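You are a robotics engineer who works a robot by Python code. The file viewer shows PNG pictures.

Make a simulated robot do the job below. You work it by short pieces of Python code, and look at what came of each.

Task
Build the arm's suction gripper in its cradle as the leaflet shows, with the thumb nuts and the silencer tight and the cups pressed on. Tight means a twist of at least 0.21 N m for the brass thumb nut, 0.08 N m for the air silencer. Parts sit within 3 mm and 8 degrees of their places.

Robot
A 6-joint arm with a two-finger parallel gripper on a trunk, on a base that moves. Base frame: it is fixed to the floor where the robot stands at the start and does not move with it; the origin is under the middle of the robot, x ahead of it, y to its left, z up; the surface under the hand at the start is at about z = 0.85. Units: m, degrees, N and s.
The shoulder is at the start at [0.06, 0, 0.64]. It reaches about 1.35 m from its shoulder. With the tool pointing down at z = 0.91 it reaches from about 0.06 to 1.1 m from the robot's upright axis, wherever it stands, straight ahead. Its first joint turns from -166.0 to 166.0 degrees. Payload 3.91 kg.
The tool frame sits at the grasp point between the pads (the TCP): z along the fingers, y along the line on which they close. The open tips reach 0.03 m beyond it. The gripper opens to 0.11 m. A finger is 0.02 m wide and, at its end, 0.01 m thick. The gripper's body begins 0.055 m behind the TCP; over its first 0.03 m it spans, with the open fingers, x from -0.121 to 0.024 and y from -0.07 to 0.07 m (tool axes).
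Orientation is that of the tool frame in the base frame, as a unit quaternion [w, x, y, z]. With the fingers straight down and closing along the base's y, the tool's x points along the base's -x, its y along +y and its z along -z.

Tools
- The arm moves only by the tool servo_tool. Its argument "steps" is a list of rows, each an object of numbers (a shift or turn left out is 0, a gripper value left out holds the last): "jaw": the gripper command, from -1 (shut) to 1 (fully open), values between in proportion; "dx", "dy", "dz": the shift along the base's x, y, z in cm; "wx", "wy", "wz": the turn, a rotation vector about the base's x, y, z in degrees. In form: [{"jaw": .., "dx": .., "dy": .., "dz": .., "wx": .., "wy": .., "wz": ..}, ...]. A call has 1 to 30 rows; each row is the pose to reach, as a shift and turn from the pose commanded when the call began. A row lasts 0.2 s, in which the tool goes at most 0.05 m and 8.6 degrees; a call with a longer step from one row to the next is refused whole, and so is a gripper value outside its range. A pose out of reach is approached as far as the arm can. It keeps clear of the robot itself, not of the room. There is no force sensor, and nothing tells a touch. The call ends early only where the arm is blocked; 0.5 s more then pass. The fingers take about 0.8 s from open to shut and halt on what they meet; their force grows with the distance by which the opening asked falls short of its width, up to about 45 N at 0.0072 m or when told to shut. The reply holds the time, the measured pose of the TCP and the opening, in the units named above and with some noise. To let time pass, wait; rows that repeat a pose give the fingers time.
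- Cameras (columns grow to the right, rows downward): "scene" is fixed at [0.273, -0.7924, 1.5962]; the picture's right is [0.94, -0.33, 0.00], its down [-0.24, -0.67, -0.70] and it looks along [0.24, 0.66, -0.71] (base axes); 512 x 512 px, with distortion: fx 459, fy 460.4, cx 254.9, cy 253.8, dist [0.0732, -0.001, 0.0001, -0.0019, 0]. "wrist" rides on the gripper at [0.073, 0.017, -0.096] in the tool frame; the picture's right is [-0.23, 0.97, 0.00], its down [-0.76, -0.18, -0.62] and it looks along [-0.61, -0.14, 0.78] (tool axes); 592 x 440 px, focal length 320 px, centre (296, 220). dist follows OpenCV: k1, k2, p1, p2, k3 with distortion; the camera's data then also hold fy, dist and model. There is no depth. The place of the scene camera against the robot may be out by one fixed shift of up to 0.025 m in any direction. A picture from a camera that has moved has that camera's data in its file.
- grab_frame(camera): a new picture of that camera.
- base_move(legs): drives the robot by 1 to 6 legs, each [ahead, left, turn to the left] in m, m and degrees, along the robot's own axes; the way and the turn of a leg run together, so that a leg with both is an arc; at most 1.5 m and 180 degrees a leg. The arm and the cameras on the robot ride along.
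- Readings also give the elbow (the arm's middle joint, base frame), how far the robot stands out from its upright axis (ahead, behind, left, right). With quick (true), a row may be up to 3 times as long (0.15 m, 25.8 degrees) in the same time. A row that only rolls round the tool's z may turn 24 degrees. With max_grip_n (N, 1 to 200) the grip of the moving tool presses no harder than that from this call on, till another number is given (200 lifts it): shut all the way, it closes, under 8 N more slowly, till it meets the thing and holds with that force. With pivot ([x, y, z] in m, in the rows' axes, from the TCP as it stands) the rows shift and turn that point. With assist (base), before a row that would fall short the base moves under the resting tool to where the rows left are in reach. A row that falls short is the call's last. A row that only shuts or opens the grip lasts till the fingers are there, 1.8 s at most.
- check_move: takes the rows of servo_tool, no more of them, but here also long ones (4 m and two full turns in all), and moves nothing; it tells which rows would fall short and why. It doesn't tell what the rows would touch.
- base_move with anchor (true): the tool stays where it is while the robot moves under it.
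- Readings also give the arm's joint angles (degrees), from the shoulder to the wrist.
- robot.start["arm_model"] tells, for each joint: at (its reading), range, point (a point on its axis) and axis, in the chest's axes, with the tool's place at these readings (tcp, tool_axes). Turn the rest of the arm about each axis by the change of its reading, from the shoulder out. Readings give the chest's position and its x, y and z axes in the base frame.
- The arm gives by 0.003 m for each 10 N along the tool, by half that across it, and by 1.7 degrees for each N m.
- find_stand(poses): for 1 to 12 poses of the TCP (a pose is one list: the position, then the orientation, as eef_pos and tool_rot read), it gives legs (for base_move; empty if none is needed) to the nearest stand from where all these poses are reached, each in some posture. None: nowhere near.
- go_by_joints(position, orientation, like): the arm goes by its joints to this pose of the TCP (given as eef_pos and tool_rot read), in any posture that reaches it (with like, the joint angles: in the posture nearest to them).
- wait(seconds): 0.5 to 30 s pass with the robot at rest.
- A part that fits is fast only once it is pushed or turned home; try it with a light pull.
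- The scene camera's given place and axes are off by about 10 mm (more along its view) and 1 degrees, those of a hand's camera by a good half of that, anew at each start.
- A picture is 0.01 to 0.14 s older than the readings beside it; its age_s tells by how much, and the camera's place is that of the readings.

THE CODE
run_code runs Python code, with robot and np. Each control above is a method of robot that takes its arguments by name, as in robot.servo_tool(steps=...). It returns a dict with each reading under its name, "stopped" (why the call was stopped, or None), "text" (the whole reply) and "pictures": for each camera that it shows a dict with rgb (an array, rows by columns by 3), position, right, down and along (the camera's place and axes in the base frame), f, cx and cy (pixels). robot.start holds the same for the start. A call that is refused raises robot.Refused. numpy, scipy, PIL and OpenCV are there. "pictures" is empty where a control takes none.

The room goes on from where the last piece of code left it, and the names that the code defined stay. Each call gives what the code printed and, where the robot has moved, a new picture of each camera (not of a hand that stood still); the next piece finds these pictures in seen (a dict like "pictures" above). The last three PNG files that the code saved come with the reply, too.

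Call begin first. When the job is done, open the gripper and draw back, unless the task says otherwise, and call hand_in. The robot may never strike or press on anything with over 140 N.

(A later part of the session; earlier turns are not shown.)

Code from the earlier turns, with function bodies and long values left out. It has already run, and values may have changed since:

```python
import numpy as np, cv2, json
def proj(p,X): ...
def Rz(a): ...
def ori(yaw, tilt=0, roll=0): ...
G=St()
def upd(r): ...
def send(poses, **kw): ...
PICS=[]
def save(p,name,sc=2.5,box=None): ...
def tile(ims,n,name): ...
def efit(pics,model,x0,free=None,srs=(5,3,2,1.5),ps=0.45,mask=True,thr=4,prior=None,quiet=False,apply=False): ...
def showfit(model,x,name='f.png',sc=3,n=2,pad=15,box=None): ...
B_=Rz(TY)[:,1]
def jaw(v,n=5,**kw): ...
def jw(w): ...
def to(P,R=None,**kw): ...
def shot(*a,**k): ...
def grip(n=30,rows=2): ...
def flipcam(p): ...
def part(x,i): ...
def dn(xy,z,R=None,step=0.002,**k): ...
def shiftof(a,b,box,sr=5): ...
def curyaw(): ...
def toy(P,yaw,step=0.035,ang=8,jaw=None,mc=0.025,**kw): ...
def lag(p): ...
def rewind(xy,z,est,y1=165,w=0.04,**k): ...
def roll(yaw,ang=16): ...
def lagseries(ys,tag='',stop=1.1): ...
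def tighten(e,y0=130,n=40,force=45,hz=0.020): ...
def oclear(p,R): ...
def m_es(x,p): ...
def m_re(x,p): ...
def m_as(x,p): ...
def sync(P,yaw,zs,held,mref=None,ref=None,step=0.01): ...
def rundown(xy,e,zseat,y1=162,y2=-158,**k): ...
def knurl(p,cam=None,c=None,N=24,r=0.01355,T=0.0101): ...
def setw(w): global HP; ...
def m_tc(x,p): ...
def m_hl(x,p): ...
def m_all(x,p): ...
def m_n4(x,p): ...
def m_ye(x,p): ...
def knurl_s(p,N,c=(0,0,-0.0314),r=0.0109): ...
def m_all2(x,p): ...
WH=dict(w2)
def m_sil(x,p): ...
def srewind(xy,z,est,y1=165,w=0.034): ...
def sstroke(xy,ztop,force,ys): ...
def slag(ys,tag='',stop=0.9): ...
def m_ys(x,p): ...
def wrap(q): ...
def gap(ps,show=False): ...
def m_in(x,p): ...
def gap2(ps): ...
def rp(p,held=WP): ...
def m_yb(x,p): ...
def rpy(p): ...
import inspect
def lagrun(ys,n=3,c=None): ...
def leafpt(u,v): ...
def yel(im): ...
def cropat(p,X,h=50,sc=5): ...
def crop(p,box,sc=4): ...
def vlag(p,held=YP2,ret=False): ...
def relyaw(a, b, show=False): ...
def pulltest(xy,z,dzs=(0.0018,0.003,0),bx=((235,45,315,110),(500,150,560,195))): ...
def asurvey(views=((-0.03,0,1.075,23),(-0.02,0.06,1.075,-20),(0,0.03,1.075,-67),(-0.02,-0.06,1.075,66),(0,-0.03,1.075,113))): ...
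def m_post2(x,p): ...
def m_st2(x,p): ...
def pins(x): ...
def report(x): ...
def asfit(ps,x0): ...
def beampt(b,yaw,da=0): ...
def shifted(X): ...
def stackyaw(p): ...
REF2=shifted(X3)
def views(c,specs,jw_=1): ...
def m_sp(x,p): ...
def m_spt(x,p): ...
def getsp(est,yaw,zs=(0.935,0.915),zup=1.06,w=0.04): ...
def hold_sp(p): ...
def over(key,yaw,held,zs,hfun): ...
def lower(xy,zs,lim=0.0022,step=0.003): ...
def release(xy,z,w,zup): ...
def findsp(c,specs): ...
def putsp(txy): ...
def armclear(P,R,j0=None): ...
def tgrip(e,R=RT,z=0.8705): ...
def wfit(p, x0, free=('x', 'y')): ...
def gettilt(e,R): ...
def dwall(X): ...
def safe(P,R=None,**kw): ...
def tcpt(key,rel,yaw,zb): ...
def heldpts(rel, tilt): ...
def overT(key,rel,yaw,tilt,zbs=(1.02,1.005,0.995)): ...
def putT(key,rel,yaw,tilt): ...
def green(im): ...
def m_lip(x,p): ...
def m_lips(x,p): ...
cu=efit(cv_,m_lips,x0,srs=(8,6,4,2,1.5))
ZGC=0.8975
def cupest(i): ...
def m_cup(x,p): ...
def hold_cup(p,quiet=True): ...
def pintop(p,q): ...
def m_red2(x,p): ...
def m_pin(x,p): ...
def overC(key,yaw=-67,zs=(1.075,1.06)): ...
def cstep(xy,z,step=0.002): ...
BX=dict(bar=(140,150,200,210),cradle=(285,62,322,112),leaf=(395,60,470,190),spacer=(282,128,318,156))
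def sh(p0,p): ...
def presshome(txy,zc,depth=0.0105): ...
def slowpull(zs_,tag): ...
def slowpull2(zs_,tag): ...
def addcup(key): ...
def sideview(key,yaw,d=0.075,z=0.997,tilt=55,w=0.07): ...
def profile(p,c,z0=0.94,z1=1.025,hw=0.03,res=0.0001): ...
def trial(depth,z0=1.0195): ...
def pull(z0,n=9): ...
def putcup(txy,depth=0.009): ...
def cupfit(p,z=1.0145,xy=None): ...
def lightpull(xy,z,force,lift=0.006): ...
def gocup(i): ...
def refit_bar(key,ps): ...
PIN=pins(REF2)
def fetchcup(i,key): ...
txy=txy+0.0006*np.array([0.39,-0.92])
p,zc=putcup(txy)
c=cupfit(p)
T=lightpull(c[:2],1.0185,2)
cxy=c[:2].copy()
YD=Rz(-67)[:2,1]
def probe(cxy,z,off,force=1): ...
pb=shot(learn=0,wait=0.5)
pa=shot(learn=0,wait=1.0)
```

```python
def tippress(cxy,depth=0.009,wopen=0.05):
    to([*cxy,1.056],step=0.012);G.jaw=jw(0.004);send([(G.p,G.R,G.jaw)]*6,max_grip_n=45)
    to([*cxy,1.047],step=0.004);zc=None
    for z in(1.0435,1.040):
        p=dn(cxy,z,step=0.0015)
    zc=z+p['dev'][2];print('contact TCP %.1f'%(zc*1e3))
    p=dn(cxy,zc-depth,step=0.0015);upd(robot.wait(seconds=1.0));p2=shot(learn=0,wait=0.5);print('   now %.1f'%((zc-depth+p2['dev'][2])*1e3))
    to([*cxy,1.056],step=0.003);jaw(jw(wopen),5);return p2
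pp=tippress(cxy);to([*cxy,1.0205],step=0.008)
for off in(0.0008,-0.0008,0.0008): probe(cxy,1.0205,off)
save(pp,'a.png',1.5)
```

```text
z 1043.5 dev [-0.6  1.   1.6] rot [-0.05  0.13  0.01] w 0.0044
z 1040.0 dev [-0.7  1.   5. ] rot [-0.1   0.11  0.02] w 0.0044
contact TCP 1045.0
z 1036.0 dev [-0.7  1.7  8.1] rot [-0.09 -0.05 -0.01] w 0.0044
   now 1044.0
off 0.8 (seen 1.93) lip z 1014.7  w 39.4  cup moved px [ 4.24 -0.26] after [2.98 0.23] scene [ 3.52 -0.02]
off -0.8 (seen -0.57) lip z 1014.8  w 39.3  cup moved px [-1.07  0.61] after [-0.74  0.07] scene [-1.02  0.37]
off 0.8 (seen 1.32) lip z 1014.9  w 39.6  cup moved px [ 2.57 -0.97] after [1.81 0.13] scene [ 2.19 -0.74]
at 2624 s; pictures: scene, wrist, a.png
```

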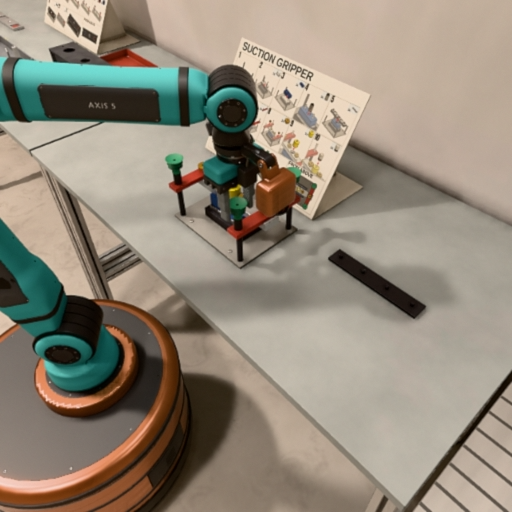

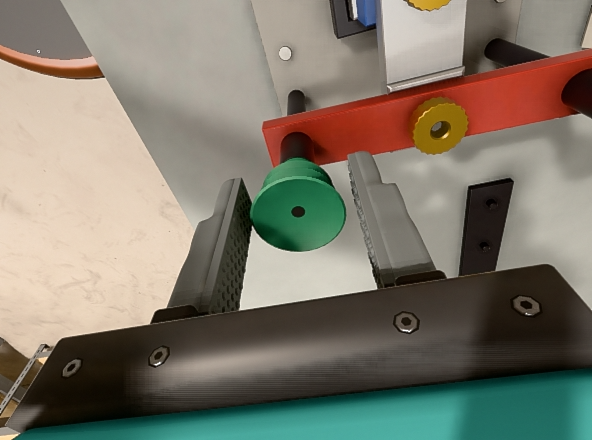

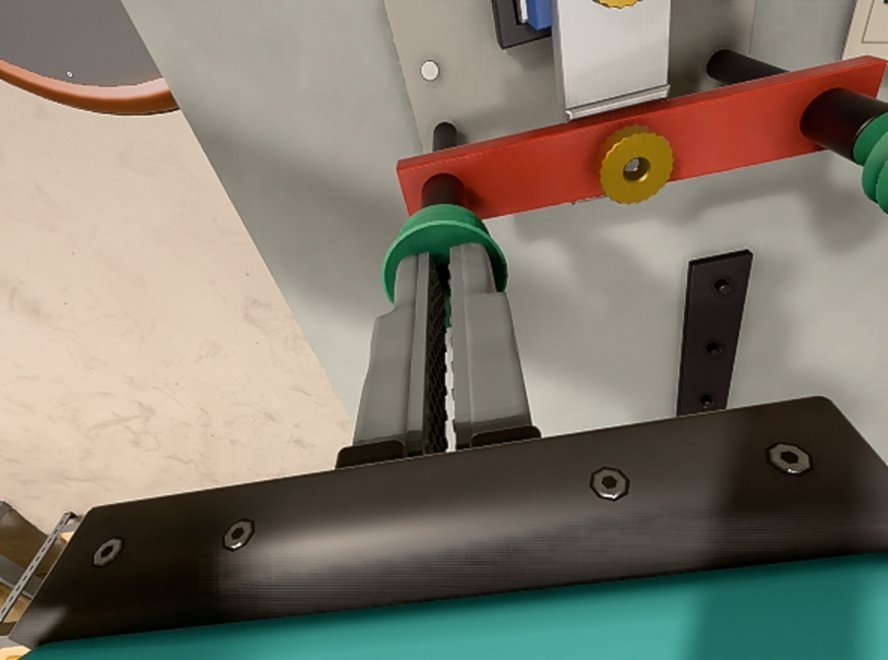

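```python
def relmove(pa,pb,cxy,key,zl=1.015):
    k=4 if key[1]>0 else 5;r=part(REF2,k);c=np.array([r['x'],r['y'],0.949]);Q=Rz(r['yaw'])
    feats=[c+[0,0,0.0155],c+Q@[-r['W']/2,key[0]*r['L']/2,0],c+Q@[r['W']/2,key[0]*r['L']/2,0],c+Q@[-0.02,0.02*key[0],-0.011]]
    def sh_(X,h=11):
        u,v=proj(pa,np.array([X]))[0].round().astype(int);s_=shiftof(pa,pb,(u-h,v-h,u+h,v+h),7);return np.array(s_[:2],float),s_[2]
    def J(X): return np.stack([(proj(pa,np.array([X+d*1e-3]))-proj(pa,np.array([X])))[0] for d in np.eye(3)],1)
    A=[];b=[]
    for X in feats[:2]+feats[3:]:
        s_,q=sh_(X,14);A.append(J(X));b.append(s_)
    A=np.vstack(A+[np.array([[0,0,1.5]])]);b=np.concatenate(b+[[0]]);t=np.linalg.lstsq(A,b,rcond=None)[0]
    X=np.array([*cxy,zl-0.004]);s_,q=sh_(X,12);d=s_-J(X)@t;m=np.linalg.solve(J(X)[:,:2],d)
    return 'bar moved %s res %.2f | cup against bar: along closing %.2f, across %.2f mm'%((t@Rz(-67)).round(2),np.abs(A@t-b).max(),m@YD,m@Rz(-67)[:2,0])
ids=[i for i in range(len(PICS)-30,len(PICS))]
for i in ids[1:]:
    if 0.038<PICS[i]['w']<0.043 and PICS[i-1]['w']>0.045: print(i,PICS[i]['w'],relmove(PICS[i-1],PICS[i],cxy,(-1,-1)),'\n      after opening:',relmove(PICS[i-1],PICS[i+1],cxy,(-1,-1)))
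```

```text
1155 0.0391 bar moved [ 0.12 -0.1  -0.05] res 0.25 | cup against bar: along closing 0.11, across -0.06 mm 
      after opening: bar moved [-1.11 -0.69 -1.17] res 2.35 | cup against bar: along closing 0.53, across 1.80 mm
1160 0.0393 bar moved [-0.01  0.08 -0.06] res 0.13 | cup against bar: along closing 0.92, across 0.41 mm 
      after opening: bar moved [ 0.08  0.06 -0.03] res 0.06 | cup against bar: along closing 0.15, across 0.53 mm
1163 0.0389 bar moved [ 0.29 -1.25 -0.07] res 0.73 | cup against bar: along closing -0.23, across -0.36 mm 
      after opening: bar moved [-0.33 -0.59  0.01] res 0.63 | cup against bar: along closing -0.29, across -0.35 mm
1170 0.0394 bar moved [0.13 1.75 0.01] res 0.54 | cup against bar: along closing -0.08, across 0.16 mm 
      after opening: bar moved [ 0.35  1.33 -0.04] res 0.33 | cup against bar: along closing -0.19, across 0.07 mm
1173 0.0393 bar moved [ 0.19 -0.72 -0.07] res 0.32 | cup against bar: along closing 0.17, across 0.05 mm 
      after opening: bar moved [-0.08 -0.36  0.04] res 0.19 | cup against bar: along closing 0.08, across -0.02 mm
1176 0.0396 bar moved [-0.13  1.28  0.05] res 0.19 | cup against bar: along closing -0.18, across -0.11 mm 
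      after opening: bar moved [-0.03  0.46 -0.02] res 0.09 | cup against bar: along closing 0.24, across 0.27 mm
at 2624 s; pictures: none, as the robot has not moved
```

```python
jaw(jw(0.055),3,max_grip_n=20);toy([*cxy,1.10],-67,step=0.015);setw(0.11)
AS4=asurvey(((0,0.03,1.095,-67),(-0.02,0.06,1.095,-20),(-0.03,0,1.095,23),(-0.02,-0.06,1.095,66),(0,-0.03,1.095,113)))
X4=asfit(AS4,REF2)
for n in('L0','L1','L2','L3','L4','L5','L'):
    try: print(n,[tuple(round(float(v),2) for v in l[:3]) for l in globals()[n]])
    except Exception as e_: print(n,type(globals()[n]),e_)
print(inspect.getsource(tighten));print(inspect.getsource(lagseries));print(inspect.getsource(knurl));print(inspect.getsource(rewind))
```

```text
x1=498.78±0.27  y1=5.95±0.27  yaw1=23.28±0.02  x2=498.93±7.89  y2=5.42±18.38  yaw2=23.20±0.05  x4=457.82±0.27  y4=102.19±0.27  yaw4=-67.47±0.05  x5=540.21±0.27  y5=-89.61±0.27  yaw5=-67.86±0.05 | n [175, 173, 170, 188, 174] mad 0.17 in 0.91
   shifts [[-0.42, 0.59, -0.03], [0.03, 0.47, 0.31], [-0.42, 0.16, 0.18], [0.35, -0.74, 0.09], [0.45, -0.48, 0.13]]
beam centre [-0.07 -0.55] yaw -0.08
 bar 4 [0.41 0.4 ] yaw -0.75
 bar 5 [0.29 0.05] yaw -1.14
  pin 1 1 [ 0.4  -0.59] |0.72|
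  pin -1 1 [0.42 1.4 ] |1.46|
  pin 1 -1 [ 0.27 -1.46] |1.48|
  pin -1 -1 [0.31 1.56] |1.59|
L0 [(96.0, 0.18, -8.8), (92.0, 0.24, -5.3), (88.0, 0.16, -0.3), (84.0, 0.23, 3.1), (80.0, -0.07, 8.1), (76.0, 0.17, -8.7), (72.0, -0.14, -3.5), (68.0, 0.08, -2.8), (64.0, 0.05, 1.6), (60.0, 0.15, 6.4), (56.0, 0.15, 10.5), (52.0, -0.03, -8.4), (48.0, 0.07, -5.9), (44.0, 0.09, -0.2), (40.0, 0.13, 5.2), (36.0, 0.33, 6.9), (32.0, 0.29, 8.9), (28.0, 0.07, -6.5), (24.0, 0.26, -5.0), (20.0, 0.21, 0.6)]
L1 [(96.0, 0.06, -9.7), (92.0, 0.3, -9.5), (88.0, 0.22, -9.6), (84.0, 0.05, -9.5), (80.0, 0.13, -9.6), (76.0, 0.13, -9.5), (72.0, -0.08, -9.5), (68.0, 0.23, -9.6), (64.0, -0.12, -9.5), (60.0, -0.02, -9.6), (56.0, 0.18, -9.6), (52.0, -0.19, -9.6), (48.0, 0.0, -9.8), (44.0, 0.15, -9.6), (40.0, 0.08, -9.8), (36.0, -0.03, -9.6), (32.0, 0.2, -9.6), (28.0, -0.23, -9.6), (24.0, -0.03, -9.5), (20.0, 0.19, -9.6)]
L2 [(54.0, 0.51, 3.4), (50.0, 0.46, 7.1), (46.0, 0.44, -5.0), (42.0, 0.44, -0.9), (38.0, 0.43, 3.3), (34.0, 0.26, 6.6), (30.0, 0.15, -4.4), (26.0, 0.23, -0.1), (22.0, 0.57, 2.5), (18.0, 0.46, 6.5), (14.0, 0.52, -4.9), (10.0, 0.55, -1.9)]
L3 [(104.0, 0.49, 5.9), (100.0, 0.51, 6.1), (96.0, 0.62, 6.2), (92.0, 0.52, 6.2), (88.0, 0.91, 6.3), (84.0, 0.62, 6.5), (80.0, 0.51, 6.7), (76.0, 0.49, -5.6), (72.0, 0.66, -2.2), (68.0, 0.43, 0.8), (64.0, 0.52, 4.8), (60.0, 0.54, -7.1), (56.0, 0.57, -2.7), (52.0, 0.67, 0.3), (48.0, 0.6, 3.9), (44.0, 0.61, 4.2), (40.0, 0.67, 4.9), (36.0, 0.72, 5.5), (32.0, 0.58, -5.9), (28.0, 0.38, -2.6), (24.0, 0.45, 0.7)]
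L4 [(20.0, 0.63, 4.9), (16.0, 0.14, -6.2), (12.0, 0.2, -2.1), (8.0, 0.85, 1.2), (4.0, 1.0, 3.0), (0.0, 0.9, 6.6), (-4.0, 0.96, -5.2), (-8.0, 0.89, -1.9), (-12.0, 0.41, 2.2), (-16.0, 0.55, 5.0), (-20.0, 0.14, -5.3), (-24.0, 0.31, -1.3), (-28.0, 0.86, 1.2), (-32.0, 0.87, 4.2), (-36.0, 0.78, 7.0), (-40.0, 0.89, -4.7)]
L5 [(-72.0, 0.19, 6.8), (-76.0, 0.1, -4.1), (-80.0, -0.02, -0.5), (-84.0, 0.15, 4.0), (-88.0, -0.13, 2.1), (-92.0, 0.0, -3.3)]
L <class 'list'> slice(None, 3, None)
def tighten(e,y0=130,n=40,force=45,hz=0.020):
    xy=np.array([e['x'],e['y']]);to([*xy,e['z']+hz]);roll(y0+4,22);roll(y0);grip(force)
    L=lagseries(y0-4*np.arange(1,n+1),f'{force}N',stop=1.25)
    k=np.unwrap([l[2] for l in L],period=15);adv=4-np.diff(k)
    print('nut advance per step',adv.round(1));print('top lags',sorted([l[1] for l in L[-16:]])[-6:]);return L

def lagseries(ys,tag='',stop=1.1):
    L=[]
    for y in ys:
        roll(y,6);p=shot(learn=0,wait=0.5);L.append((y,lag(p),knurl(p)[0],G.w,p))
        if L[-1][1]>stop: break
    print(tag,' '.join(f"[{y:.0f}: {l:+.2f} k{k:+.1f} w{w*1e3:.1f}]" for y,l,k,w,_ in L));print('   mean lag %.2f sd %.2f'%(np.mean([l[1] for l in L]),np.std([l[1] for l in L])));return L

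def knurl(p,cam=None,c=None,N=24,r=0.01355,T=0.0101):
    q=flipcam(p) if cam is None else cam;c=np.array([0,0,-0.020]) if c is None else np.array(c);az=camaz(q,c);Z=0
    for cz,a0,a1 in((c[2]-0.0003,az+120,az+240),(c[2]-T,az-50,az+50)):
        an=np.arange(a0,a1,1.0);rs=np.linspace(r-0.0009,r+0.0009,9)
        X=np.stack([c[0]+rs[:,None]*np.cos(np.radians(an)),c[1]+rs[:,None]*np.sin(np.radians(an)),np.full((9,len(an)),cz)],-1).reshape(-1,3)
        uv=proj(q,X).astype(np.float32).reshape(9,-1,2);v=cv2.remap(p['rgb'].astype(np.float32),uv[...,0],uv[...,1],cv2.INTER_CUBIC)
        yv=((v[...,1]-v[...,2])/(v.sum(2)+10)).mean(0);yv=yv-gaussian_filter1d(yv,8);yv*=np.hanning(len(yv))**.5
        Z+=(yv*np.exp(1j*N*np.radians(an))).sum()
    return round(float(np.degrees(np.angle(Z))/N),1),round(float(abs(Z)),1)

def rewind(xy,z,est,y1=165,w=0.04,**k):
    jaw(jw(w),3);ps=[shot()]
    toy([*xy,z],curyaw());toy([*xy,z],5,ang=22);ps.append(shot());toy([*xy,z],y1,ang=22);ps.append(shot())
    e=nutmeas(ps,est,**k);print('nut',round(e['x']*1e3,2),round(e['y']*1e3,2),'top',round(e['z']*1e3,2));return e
at 2639 s; pictures: scene, wrist
```

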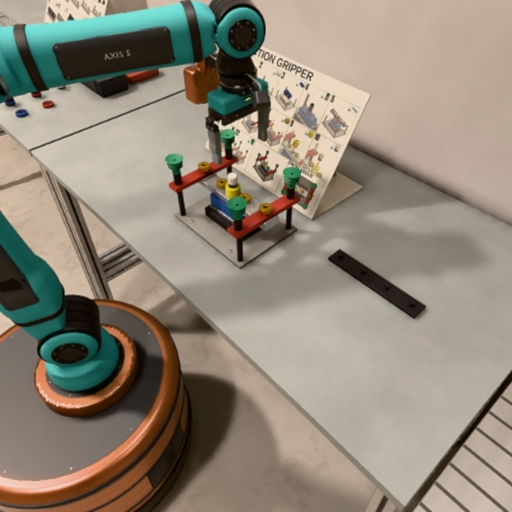

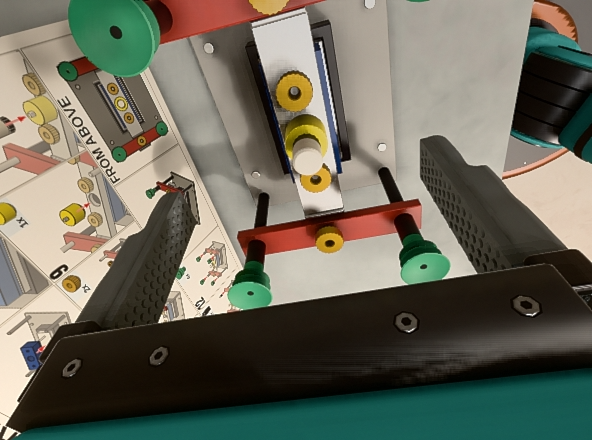

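```python
REF2=shifted(X4);PIN=pins(REF2)
x=dict(REF2,x3=0.4982,y3=0.006,z3=0.9608,dx3=0,dy3=0,h3=0.027);m=lambda x,p: m_st2(x,p)+m_ys(part(x,3),p)
r=efit(AS4,m,x,free=['x3','y3','z3','h3'],srs=(3,2,1.5),thr=3,ps=0.8);XS=np.array([r['x3'],r['y3']])
print([(y,oclear([*XS,0.990],ori(y)).min()) for y in(-45,-52,-67,-82,-90)])
setw(0.036);toy([*XS,1.09],-52,jaw=jw(0.034))
p=sync(XS,-52,(1.05,1.025),None,mref=m_st2)
for z in(1.005,0.9955): pa=dn(XS,z,step=0.005)
q=flipcam(pa);q['mask']=pa['mask'];f=efit([q],m_sil,dict(WH,x=0,y=0,z=-0.008),free=['x','y'],ps=0,srs=(4,2,1.5),thr=3);showfit(m_sil,f,sc=6,n=1)
```

```text
x3=498.36±0.04  y3=6.02±0.04  z3=960.96±0.16  h3=26.45±0.16 | n [237, 235, 230, 248, 234] mad 0.18 in 0.92
   shifts [[-0.68, 0.47, -0.03], [-0.26, 0.44, 0.21], [-0.7, 0.0, 0.26], [0.06, -0.87, -0.04], [0.1, -0.53, 0.13]]
[(-45, np.float64(2.5)), (-52, np.float64(7.5)), (-67, np.float64(29.1)), (-82, np.float64(7.2)), (-90, np.float64(2.5))]
  vis-cmd [-0.   -0.51 -0.34] dev [0.1 0.7 0.9]
  vis-cmd [ 0.02 -0.21  0.25] dev [0.4 1.4 1.2]
off [-0.7808  1.0601  0.1926]
z 1005.0 dev [-0.3  1.7  0.7] rot [-0.11  0.18  0.05] w 0.0342
z 995.5 dev [-0.8  0.7  0.1] rot [-0.01  0.1   0.11] w 0.0342
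x=-0.04±0.06  y=0.36±0.06 | n [36] mad 0.31 in 0.75
at 2652 s; pictures: scene, wrist, f.png
```

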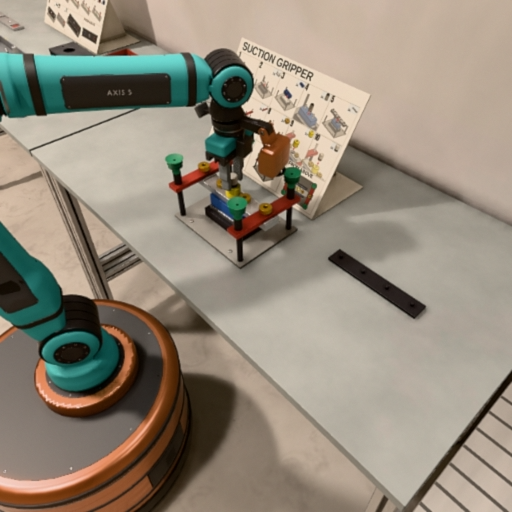

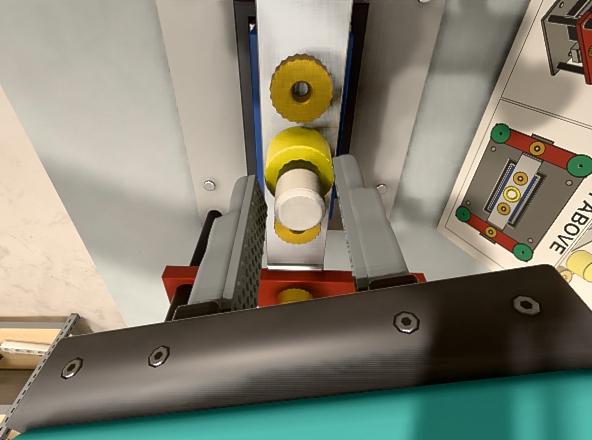

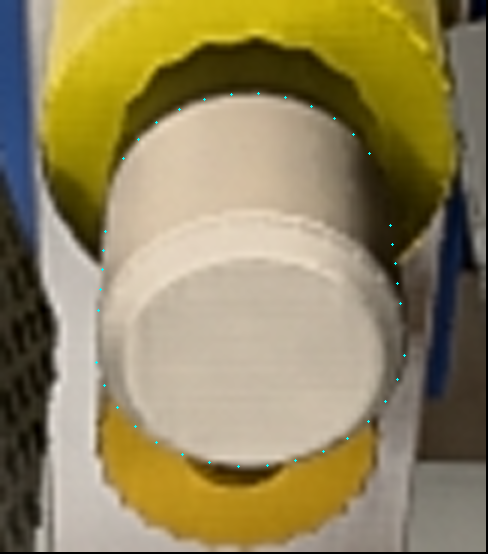

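```python
XS2=XS+0.00045*Rz(-52)[:2,1]
to([*XS2,0.9955],step=0.002);print('grip',grip(20,3));p=dn(XS2,0.9940);print(knurl_s(p,17))
L9=slag([-54,-56,-58,-61,-64,-67,-70,-73,-76,-79],'20N',stop=0.8);print([float(round(l[4]['dev'][2]*1e3,1)) for l in L9])
```

```text
grip 0.0207
z 994.0 dev [-0.8  0.6  1.7] rot [-0.04  0.4   0.1 ] w 0.0207
(-6.6, 300.9)
20N [-54: +0.16 k-6.7 w20.7] [-56: +0.18 k-6.7 w20.7] [-58: +0.20 k-6.6 w20.7] [-61: +0.08 k-6.5 w20.7] [-64: -0.09 k-6.4 w20.7] [-67: +0.21 k-6.5 w20.7] [-70: +0.22 k-6.5 w20.7] [-73: +0.30 k-6.6 w20.7] [-76: +0.15 k-6.6 w20.7] [-79: +0.19 k-6.3 w20.7]
   mean lag 0.16 sd 0.10
[2.6, 2.2, 3.1, 2.6, 2.3, 1.9, 2.0, 1.6, 2.3, 2.3]
at 2667 s; pictures: scene, wrist
```

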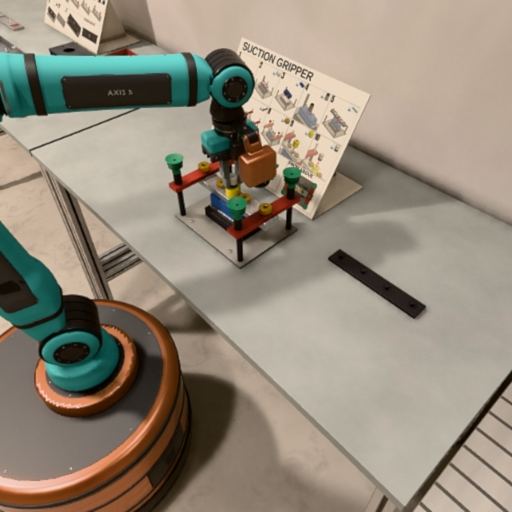

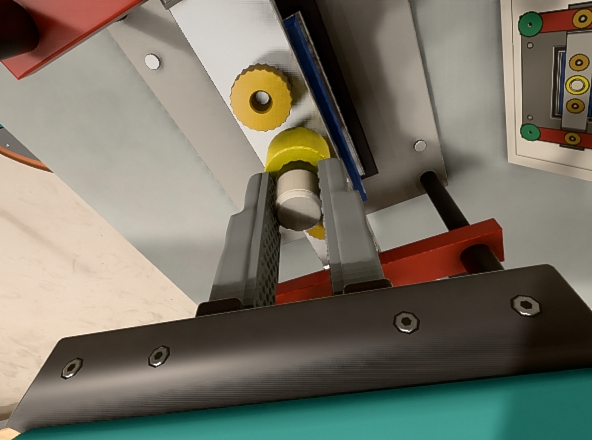

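```python
jaw(jw(0.034),4);toy([*XS2,1.0045],-79,step=0.004)
print(min(oclear([*XS,1.002],ori(y)).min() for y in range(-160,170,10)))
toy([*XS,1.0045],160,ang=20);p=shot(learn=0)
q=flipcam(p);q['mask']=p['mask'];f=efit([q],m_sil,dict(WH,x=0,y=0,z=-0.017),free=['x','y'],ps=0,srs=(4,2,1.5),thr=3)
print('grip',grip(45,3));g0=shot(learn=0,wait=0.5);CK=(0,0,-0.0314-0.009)
for z in(1.0005,0.997,0.994): p=dn(XS,z,step=0.0015)
LL=[]
for y in range(150,-151,-15):
    roll(y,8);p=shot(learn=0,wait=0.5);LL.append((y,lag(p),knurl_s(p,17,CK)[0],(0.994+p['dev'][2])*1e3,p))
    if LL[-1][1]>0.95 or LL[-1][3]<1001.5: print('stop');break
print(' '.join('[%d: %+.2f k%+.1f z%.1f]'%l[:4] for l in LL));print('mean lag',np.mean([l[1] for l in LL]).round(2),'last half',np.mean([l[1] for l in LL[len(LL)//2:]]).round(2))
```

```text
14.5
x=-1.73±0.06  y=0.37±0.05 | n [38] mad 0.14 in 0.95
grip 0.0202
z 1000.5 dev [-0.8  1.1  5.2] rot [ 0.28  0.16 -0.25] w 0.0202
z 997.0 dev [-1.1  1.   8.1] rot [ 0.24 -0.08 -0.23] w 0.0202
z 994.0 dev [-1.  1. 11.] rot [ 0.18 -0.04 -0.24] w 0.0202
[150: +0.51 k-5.8 z1004.9] [135: +0.35 k-5.1 z1005.3] [120: +0.32 k-4.7 z1005.2] [105: +0.35 k-4.6 z1004.8] [90: +0.34 k-4.6 z1004.0] [75: +0.41 k-5.2 z1003.9] [60: +0.35 k-5.4 z1005.3] [45: +0.24 k-5.3 z1004.7] [30: +0.39 k-4.9 z1003.9] [15: +0.29 k-4.7 z1003.7] [0: +0.32 k-4.7 z1004.3] [-15: +0.26 k-5.0 z1003.8] [-30: +0.19 k-4.7 z1004.8] [-45: +0.24 k-4.6 z1004.2] [-60: +0.30 k-4.3 z1004.1] [-75: +0.19 k-4.6 z1004.0] [-90: +0.23 k-4.9 z1004.2] [-105: +0.18 k-4.3 z1004.6] [-120: +0.12 k-4.1 z1004.3] [-135: +0.20 k-4.5 z1004.4] [-150: +0.15 k-4.2 z1005.3]
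mean lag 0.28 last half 0.22
at 2711 s; pictures: scene, wrist
```

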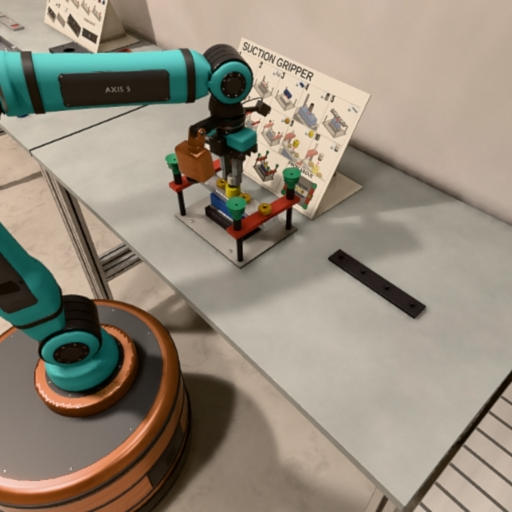

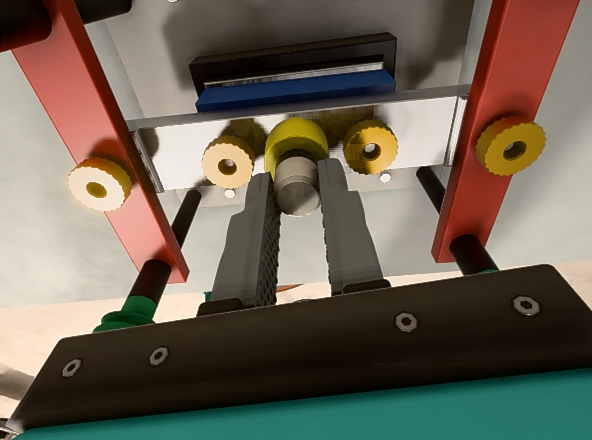

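```python
to([*XS,1.0035],step=0.002);jaw(jw(0.034),4);toy([*XS,1.0045],62,ang=20);p=shot(learn=0)
print('grip',grip(45,3));g0=shot(learn=0,wait=0.5)
for z in(1.0,0.9955,0.9915): p=dn(XS,z,step=0.0015)
LL=[]
for y in range(58,17,-4):
    roll(y,6);p=shot(learn=0,wait=0.5);LL.append((y,lag(p),knurl_s(p,17,CK)[0],(0.9915+p['dev'][2])*1e3,p))
    if LL[-1][1]>0.95 or LL[-1][3]<1001.5: print('stop');break
print(' '.join('[%d: %+.2f k%+.1f z%.1f]'%l[:4] for l in LL));print('mean lag',np.mean([l[1] for l in LL]).round(2))
zs=np.mean([l[3] for l in LL[-3:]])/1e3
pa=dn(XS,zs-0.001,step=0.002);pb=dn(XS,zs+0.003,step=0.001)
print('yellow in picture',shiftof(pa,pb,(272,112,322,150)),'nut',shiftof(pa,pb,(345,122,400,172)))
pc=dn(XS,zs-0.004,step=0.001);tile([crop(q,(240,90,400,230),3) for q in(pa,pb,pc)],3,'a.png')
```

```text
grip 0.0203
z 1000.0 dev [0.  0.6 4.9] rot [0.13 0.05 0.1 ] w 0.0205
z 995.5 dev [0.1 0.5 9.3] rot [ 0.15 -0.04  0.08] w 0.0205
z 991.5 dev [-0.4  0.4 13.3] rot [ 0.17 -0.3   0.05] w 0.0205
[58: +0.50 k-2.5 z1004.3] [54: +0.40 k-2.0 z1004.5] [50: +0.73 k-1.8 z1004.1] [46: +0.23 k-1.6 z1003.6] [42: +0.62 k-1.8 z1004.5] [38: +0.46 k-1.7 z1004.3] [34: +0.46 k-1.6 z1004.1] [30: +0.54 k-1.5 z1005.1] [26: +0.58 k-1.1 z1004.5] [22: +0.37 k-1.2 z1004.2] [18: +0.33 k-1.1 z1004.7]
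mean lag 0.47
z 1003.4 dev [0.2 1.  0.3] rot [ 0.29  0.09 -0.01] w 0.0205
z 1007.4 dev [ 0.5  0.9 -0.2] rot [0.33 0.15 0.  ] w 0.0205
yellow in picture (np.float32(-0.1), np.float32(-0.4), 0.93) nut (np.float32(-1.5), np.float32(-3.17), 0.96)
z 1000.4 dev [0.1 1.  3.1] rot [-0.01 -0.13  0.05] w 0.0205
at 2743 s; pictures: scene, wrist, a.png
```

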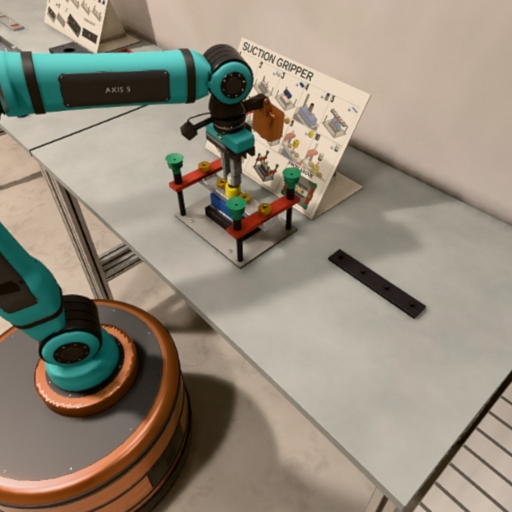

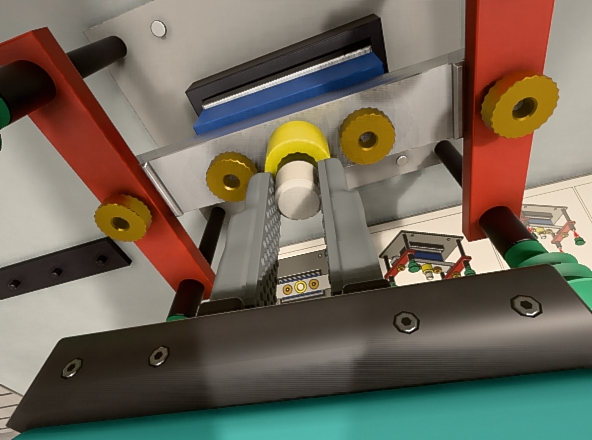

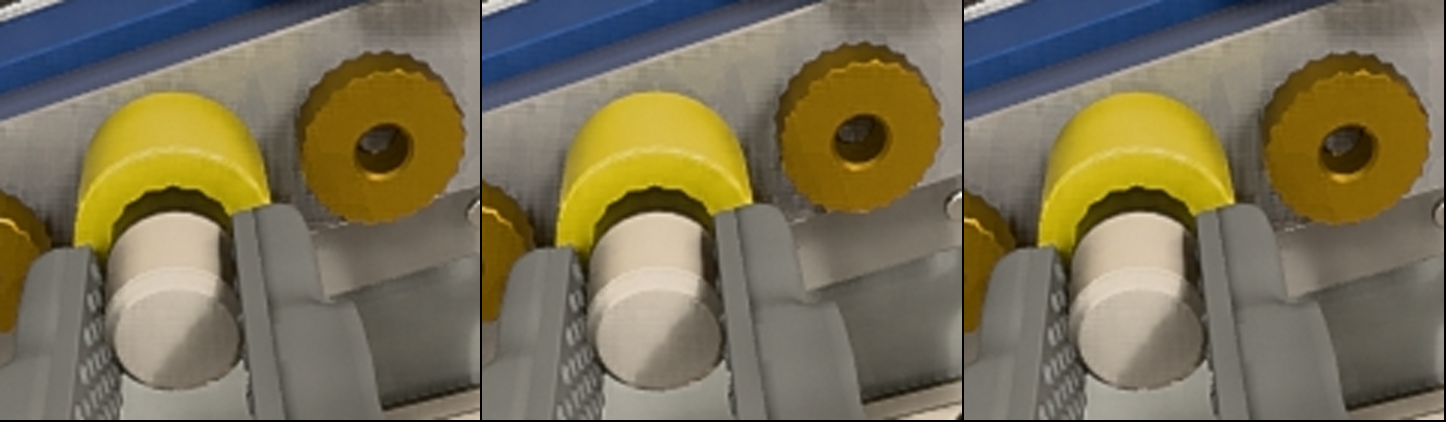

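```python
dn(XS,zs-0.009,step=0.0015);to([*XS,zs-0.001],step=0.002);jaw(jw(0.034),5);toy([*XS,1.012],curyaw(),step=0.004);toy([*XS,1.012],-67,ang=15)
def ypress():
    p=shot(learn=0);q=flipcam(p);q['mask']=p['mask']
    f=efit([q],m_sil,dict(WH,x=0,y=0,z=0.9875-p['P'][2]),free=['x','y'],ps=0,srs=(4,2,1.5),thr=3)
    xy=p['P'][:2]+Rz(-67)[:2,:2]@[0.5*f['x'],f['y']];print((xy-XS)*1e3)
    jaw(jw(0.0265),5)
    for z in(0.998,0.992,0.987,0.981): p=dn(xy,z,step=0.004 if z>0.995 else 0.0015)
    upd(robot.wait(seconds=1));dn(xy,0.993,step=0.002);jaw(jw(0.036),4);return xy
xyY=ypress()
```

```text
z 995.4 dev [-0.4  0.6  7.9] rot [ 0.05 -0.13 -0.01] w 0.0205
x=-0.48±0.06  y=0.06±0.06 | n [38] mad 0.26 in 0.82
[0.0648 0.3194]
z 998.0 dev [-0.6  1.7  0.3] rot [ 0.02 -0.02  0.1 ] w 0.0262
z 992.0 dev [-0.3  0.4  0.5] rot [0.03 0.03 0.06] w 0.0262
z 987.0 dev [ 0.6 -0.1  4. ] rot [-0.06 -0.12  0.02] w 0.0262
z 981.0 dev [ 0.5 -0.1  9.9] rot [-0.07 -0.22  0.02] w 0.0262
z 993.0 dev [-0.2  1.   0.4] rot [ 0.07 -0.03  0.05] w 0.0262
at 2764 s; pictures: scene, wrist
```

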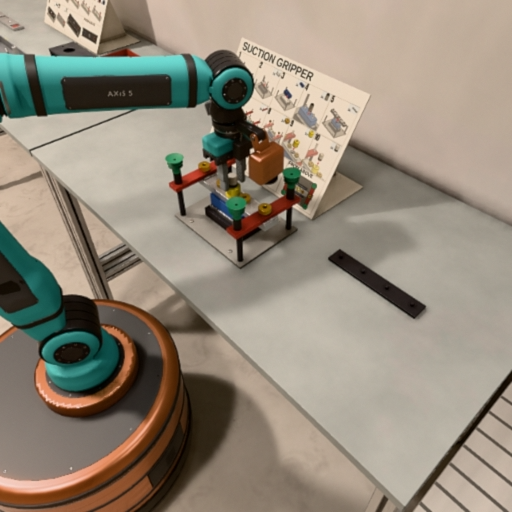

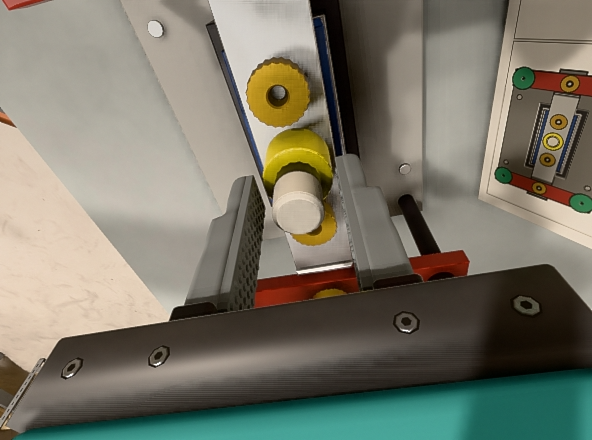

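```python
def yprobe(off):
    to([*(xyY+off*YD),0.996],step=0.002);pa=shot(learn=0,wait=0.5)
    G.jaw=-1;send([(G.p,G.R,-1)]*2,max_grip_n=1);upd(robot.wait(seconds=3.5));pb=shot(learn=0,wait=0.5)
    jaw(jw(0.031),4,max_grip_n=10);pc=shot(learn=0,wait=0.6)
    Xn=np.array([*(XS+0.038*B_[:2]),0.952]);Xs=np.array([*XS,0.9875])
    def J(X): return np.stack([(proj(pa,np.array([X+d*1e-3]))-proj(pa,np.array([X])))[0] for d in np.eye(3)[:2]],1)
    def mv(X,pb,hu,hv):
        u,v=proj(pa,np.array([X]))[0].round().astype(int);s_=shiftof(pa,pb,(u-hu,v-hv,u+hu,v+hv),7);return np.linalg.solve(J(X),np.array(s_[:2],float))@Rz(-67)[:2,:2]
    Xy=np.array([*(XS+0.012*B_[:2]),0.95])
    print('off %.1f w %.1f'%(off*1e3,pb['w']*1e3),'nut',mv(Xn,pb,36,36).round(2),'yellow',mv(Xy,pb,26,16).round(2),'| after: nut',mv(Xn,pc,36,36).round(2),'yellow',mv(Xy,pc,26,16).round(2),'silencer',mv(Xs,pc,24,26).round(2))
jaw(jw(0.031),4)
for off in(0.001,-0.001,0.001,-0.001): yprobe(off)
```

```text
off 1.0 w 21.8 nut [-0.    0.13] yellow [0.29 0.57] | after: nut [0.29 0.02] yellow [0.51 0.29] silencer [0.46 0.44]
off -1.0 w 21.3 nut [-0.08  0.16] yellow [ 0.15 -1.08] | after: nut [0.15 0.09] yellow [ 0.   -0.34] silencer [-0.07 -0.35]
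off 1.0 w 21.7 nut [0.01 0.39] yellow [0.01 0.96] | after: nut [0.18 0.08] yellow [0.17 0.72] silencer [0.33 0.7 ]
off -1.0 w 21.6 nut [-0.05  0.14] yellow [ 0.04 -0.88] | after: nut [0.22 0.04] yellow [ 0.18 -0.93] silencer [-0.03 -0.7 ]
at 2798 s; pictures: scene, wrist
```

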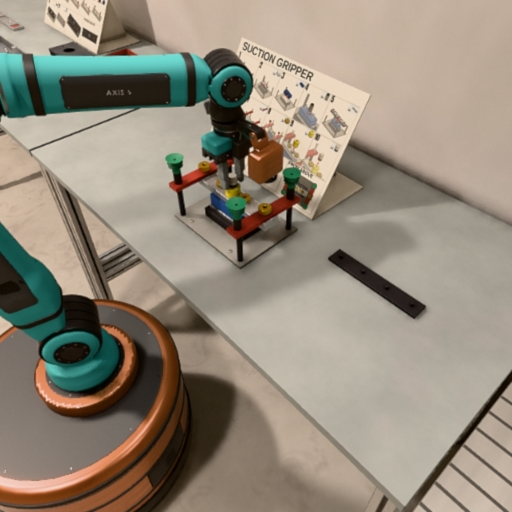

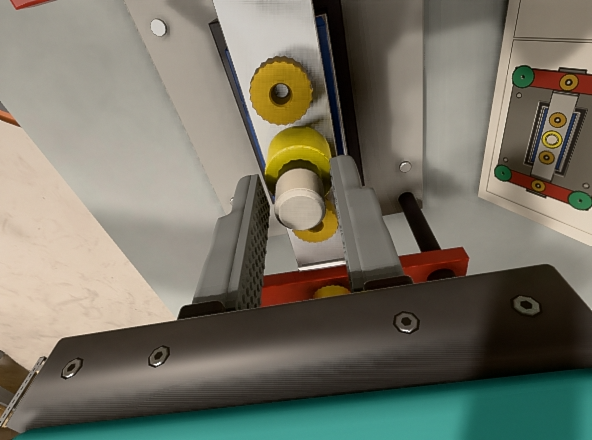

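```python
print(oclear([*XS,0.9735],ori(-67)))
jaw(jw(0.047),5,max_grip_n=20);pa=dn(xyY,0.9735,step=0.005)
print('grip',grip(35,3));pb=shot(learn=0,wait=0.5);print((pb['dev']*1e3).round(1))
for z in(0.977,0.984): p=dn(xyY,z,step=0.002)
print('yellow in picture',shiftof(pb,p,(272,145,322,190)),'nut',shiftof(pb,p,(235,70,312,140),12))
ok,p=lower(xyY,(0.980,0.978,0.9765,0.975,0.9735),lim=0.003,step=0.001);print(ok)
if ok:
    for z in(0.970,0.966,0.9615): p=dn(xyY,z,step=0.001)
    print(shiftof(pb,p,(235,70,312,140)));upd(robot.wait(seconds=1.5));dn(xyY,0.972,step=0.002);jaw(jw(0.047),5)
    to([*xyY,0.996],step=0.005);jaw(jw(0.031),4)
    for off in(0.001,-0.001,0.001): yprobe(off)
```

```text
[ 40.   54.8  19.5  35.5  77.9  48.6  71.9 109.9]
z 973.5 dev [-0.   1.4  0.2] rot [-0.25  0.17  0.12] w 0.0471
grip 0.0325
[0.3 1.6 0.5]
z 977.0 dev [ 0.1  0.8 -0.3] rot [-0.23  0.24  0.16] w 0.0325
z 984.0 dev [-0.3  0.4  1.1] rot [-0.2   0.17  0.11] w 0.0325
yellow in picture (np.float32(0.01), np.float32(-0.28), 0.72) nut (np.float32(3.61), np.float32(-9.67), 0.9)
z 980.0 dev [-0.3  1.2  0.9] rot [-0.15  0.21  0.12] w 0.0325
z 978.0 dev [0.5 0.5 1.5] rot [-0.18  0.21  0.11] w 0.0325
z 976.5 dev [-0.2  0.7  0.3] rot [-0.22  0.23  0.13] w 0.0325
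z 975.0 dev [-0.1 -0.   0.3] rot [-0.19  0.25  0.07] w 0.0325
z 973.5 dev [-0.   0.9 -0.1] rot [-0.12  0.31  0.09] w 0.0325
True
z 970.0 dev [0.5 1.5 4.2] rot [-0.09  0.06  0.07] w 0.0325
z 966.0 dev [0.5 1.5 8.1] rot [-0.07  0.02  0.07] w 0.0325
z 961.5 dev [ 0.   1.  12.4] rot [-0.19 -0.05  0.05] w 0.0325
(np.float32(-0.04), np.float32(-0.94), 0.99)
z 972.0 dev [0.  1.  1.9] rot [-0.17  0.03  0.06] w 0.0325
off 1.0 w 21.3 nut [-0.41  0.45] yellow [-0.47  0.83] | after: nut [-0.15  0.32] yellow [-0.3   0.87] silencer [-0.05  0.82]
off -1.0 w 21.4 nut [ 0.35 -0.17] yellow [ 0.22 -1.33] | after: nut [-0.05  0.29] yellow [-0.17 -0.73] silencer [-0.34 -0.62]
off 1.0 w 21.7 nut [-0.12  0.4 ] yellow [-0.19  1.5 ] | after: nut [0.1  0.07] yellow [0.16 0.9 ] silencer [0.27 1.01]
at 2852 s; pictures: scene, wrist
```

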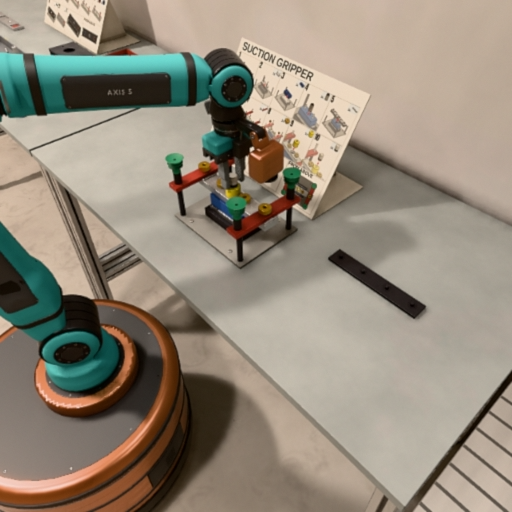

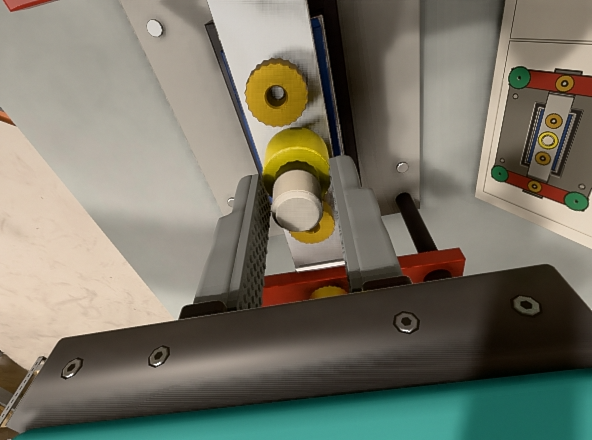

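```python
yprobe(0.0001)
to([*xyY,0.998],step=0.002);jaw(jw(0.0255),5,max_grip_n=45)
for z in(0.992,0.985,0.978,0.9715): p=dn(xyY,z,step=0.0012)
upd(robot.wait(seconds=2));dn(xyY,0.994,step=0.002);jaw(jw(0.031),4)
for off in(-0.001,0.001,-0.001): yprobe(off)
```

```text
off 0.1 w 21.2 nut [0.46 0.81] yellow [0.2  0.35] | after: nut [0.74 0.71] yellow [0.64 0.09] silencer [0.58 0.12]
z 992.0 dev [0.4 0.8 0.6] rot [-0.23 -0.09  0.14] w 0.0254
z 985.0 dev [0.8 0.7 5.9] rot [-0.32 -0.07  0.19] w 0.0255
z 978.0 dev [ 0.7  0.7 12.7] rot [-0.39 -0.13  0.24] w 0.0255
z 971.5 dev [ 0.3  0.9 19.4] rot [-0.47 -0.17  0.24] w 0.0256
z 994.0 dev [-0.5  1.2  0.5] rot [-0.22 -0.03  0.18] w 0.0253
off -1.0 w 21.4 nut [ 0.13 -0.29] yellow [ 0.13 -0.16] | after: nut [0.1  0.21] yellow [0.04 0.28] silencer [0.09 0.23]
off 1.0 w 21.1 nut [0.12 0.73] yellow [-0.06  1.53] | after: nut [0.26 0.72] yellow [0.23 1.12] silencer [0.16 0.98]
off -1.0 w 21.7 nut [ 0.11 -0.24] yellow [ 0.35 -1.45] | after: nut [ 0.38 -0.36] yellow [ 0.28 -1.21] silencer [ 0.21 -0.86]
at 2903 s; pictures: scene, wrist
```

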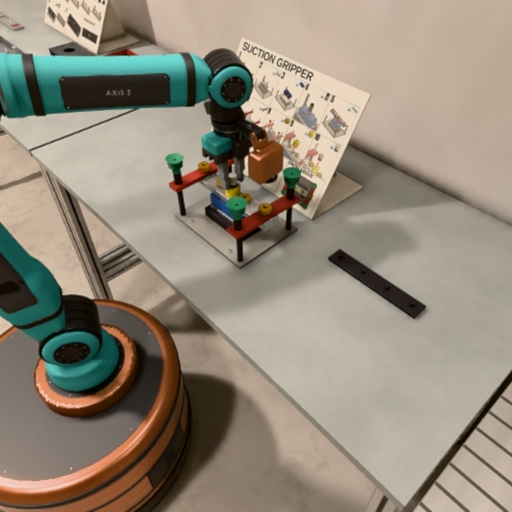

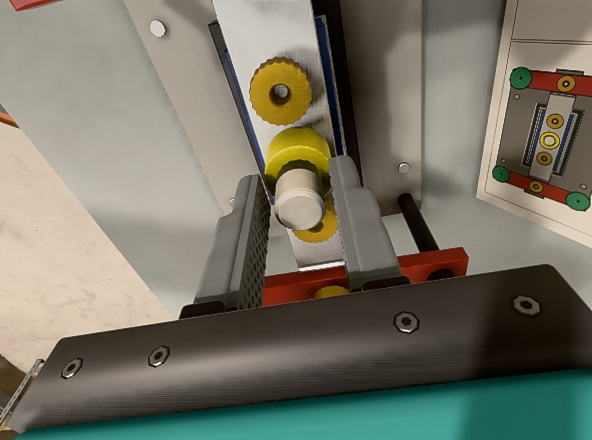

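```python
yprobe(0.0002)
to([*xyY,0.998],step=0.002);jaw(jw(0.0258),5,max_grip_n=45)
for z in(0.992,0.982): p=dn(xyY,z,step=0.0015)
upd(robot.wait(seconds=1));dn(xyY,0.994,step=0.002);jaw(jw(0.04),4);toy([*xyY,1.09],-67,step=0.015)
def findcup(key):
    setw(0.06);toy([*PIN[key],1.09],-67,jaw=jw(0.055));ps=[]
    for z in(1.075,1.058): toy([*PIN[key],z],-67,step=0.012);ps.append(shot())
    e=efit(ps,m_cup,dict(x=PIN[key][0],y=PIN[key][1],z=1.015),free=['x','y','z'],srs=(5,3,2,1.5),thr=3,quiet=True);c=np.array([e['x'],e['y']]);print(key,'cup-pin',((c-PIN[key])*1e3).round(2),'lip %.1f'%(e['z']*1e3));return c
def checkcup(key):
    c=findcup(key);tippress(c);to([*c,1.0205],step=0.008)
    for off in(0.0009,-0.0009):
        n=len(PICS);probe(c,1.0205,off);print('     ',relmove(PICS[n],PICS[n+1],c,key))
    jaw(jw(0.055),3);tippress(c);toy([*c,1.09],-67,step=0.015)
checkcup((1,-1))
```

```text
off 0.2 w 21.6 nut [ 0.26 -0.09] yellow [0.45 0.33] | after: nut [ 0.53 -0.18] yellow [0.72 0.38] silencer [0.64 0.26]
z 992.0 dev [0.6 0.7 0.7] rot [-0.01  0.02 -0.24] w 0.0252
z 982.0 dev [ 0.2 -0.2  9.4] rot [ 0.23 -0.33 -0.2 ] w 0.0252
z 994.0 dev [ 0.3 -0.6  0. ] rot [ 0.04 -0.02 -0.21] w 0.0252
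(1, -1) cup-pin [-0.95  0.22] lip 1015.2
z 1043.5 dev [-0.5  0.7  1.6] rot [ 0.09  0.15 -0.16] w 0.0038
z 1040.0 dev [-0.5  0.6  4.9] rot [ 0.06  0.1  -0.16] w 0.0038
contact TCP 1044.9
z 1035.9 dev [-0.   0.1  8.9] rot [ 0.05 -0.1  -0.22] w 0.0038
   now 1044.8
off 0.9 (seen 0.20) lip z 1015.5  w 39.3  cup moved px [0.68 0.16] after [-1.72 -0.06] scene [0.59 0.54]
      bar moved [ 0.46  0.1  -0.03] res 0.09 | cup against bar: along closing 0.08, across -0.24 mm
off -0.9 (seen -1.24) lip z 1015.2  w 39.1  cup moved px [-2.68  0.65] after [-2.81  1.1 ] scene [-2.14  0.41]
      bar moved [-0.27 -1.    0.24] res 0.57 | cup against bar: along closing -0.14, across 0.21 mm
z 1043.5 dev [-0.2 -0.4  1. ] rot [ 0.09  0.03 -0.19] w 0.0047
z 1040.0 dev [-0.2 -0.4  4.4] rot [ 0.05 -0.01 -0.19] w 0.0047
contact TCP 1044.4
z 1035.4 dev [-0.6 -0.3  8.6] rot [-0.02 -0.07 -0.09] w 0.0047
   now 1044.0
at 2974 s; pictures: scene, wrist
```

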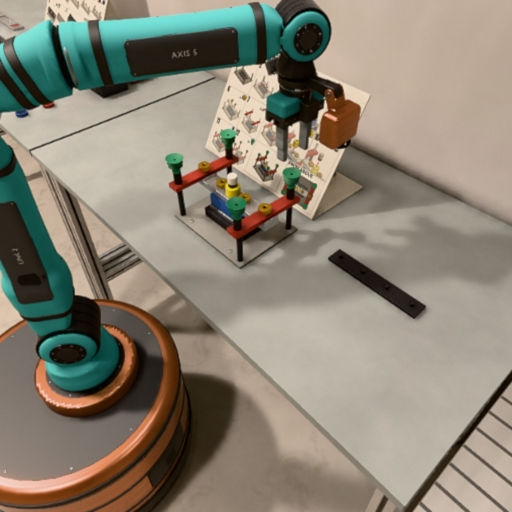

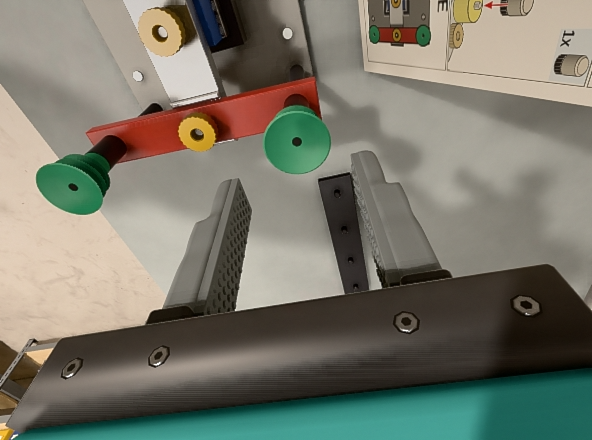

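```python
def checkcup(key):
    c=findcup(key);tippress(c);to([*c,1.0205],step=0.008)
    for off in(0.0013,-0.0013):
        n=len(PICS);probe(c,1.0205,off);print('     ',relmove(PICS[n],PICS[n+1],c,key))
    jaw(jw(0.055),3);tippress(c);toy([*c,1.09],-67,step=0.015)
checkcup((1,1));checkcup((-1,1))
c=findcup((-1,-1));tippress(c);toy([*c,1.09],-67,step=0.015)
```

```text
(1, 1) cup-pin [ 1.66 -0.35] lip 1015.5
z 1043.5 dev [0.6 0.8 0.8] rot [ 0.08  0.1  -0.2 ] w 0.0034
z 1040.0 dev [0.6 0.8 4.2] rot [ 0.13 -0.02 -0.17] w 0.0034
contact TCP 1044.2
z 1035.2 dev [0.  0.8 9.5] rot [ 0.12 -0.1  -0.2 ] w 0.0034
   now 1044.6
off 1.3 (seen 1.50) lip z 1015.8  w 39.0  cup moved px [ 3.25 -0.27] after [-0.12  0.58] scene [ 2.11 -0.22]
      bar moved [ 0.17  0.64 -0.19] res 0.42 | cup against bar: along closing 0.57, across 0.21 mm
off -1.3 (seen -1.42) lip z 1015.6  w 39.2  cup moved px [-3.3   0.57] after [-2.58  0.24] scene [-3.03  0.45]
      bar moved [-0.06 -1.52  0.42] res 0.81 | cup against bar: along closing 0.12, across -0.19 mm
z 1043.5 dev [0.2 0.9 0.6] rot [-0.09  0.04 -0.18] w 0.0048
z 1040.0 dev [0.3 1.  3.9] rot [-0.04 -0.08 -0.17] w 0.0048
contact TCP 1043.9
z 1034.9 dev [-0.1  1.8  9. ] rot [ 0.06 -0.26 -0.1 ] w 0.0048
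   now 1044.0
(-1, 1) cup-pin [1.34 1.42] lip 1015.4
z 1043.5 dev [0.3 0.9 1. ] rot [-0.07  0.1  -0.2 ] w 0.0034
z 1040.0 dev [-0.2  1.1  4.8] rot [-0.11 -0.14 -0.09] w 0.0033
contact TCP 1044.8
z 1035.8 dev [-0.4  0.1  7.9] rot [ 0.08 -0.29 -0.19] w 0.0033
   now 1043.8
off 1.3 (seen 1.63) lip z 1015.0  w 39.1  cup moved px [ 3.23 -1.87] after [ 0.85 -0.91] scene [ 3.03 -2.02]
      bar moved [-0.29  1.48  0.03] res 0.60 | cup against bar: along closing -0.06, across -0.27 mm
off -1.3 (seen -0.93) lip z 1015.2  w 39.5  cup moved px [-1.77  1.07] after [-0.72  1.89] scene [-1.02  1.33]
      bar moved [ 0.42 -0.75 -0.04] res 0.30 | cup against bar: along closing -0.12, across 0.03 mm
z 1043.5 dev [-1.2 -0.   1.6] rot [0.3  0.03 0.03] w 0.004
z 1040.0 dev [-1.3  0.2  4.5] rot [ 0.24 -0.13  0.04] w 0.004
contact TCP 1044.5
z 1035.5 dev [-0.9  0.1  9.5] rot [ 0.21 -0.27  0.08] w 0.004
   now 1045.0
(-1, -1) cup-pin [-0.12 -0.75] lip 1011.4
z 1043.5 dev [-0.  -0.7  0.6] rot [0.18 0.09 0.03] w 0.0043
z 1040.0 dev [-0.2 -0.7  4. ] rot [0.12 0.02 0.03] w 0.0043
contact TCP 1044.0
z 1035.0 dev [-0.2 -0.6  9. ] rot [ 0.   -0.25  0.13] w 0.0043
   now 1044.0
at 3098 s; pictures: scene, wrist
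```

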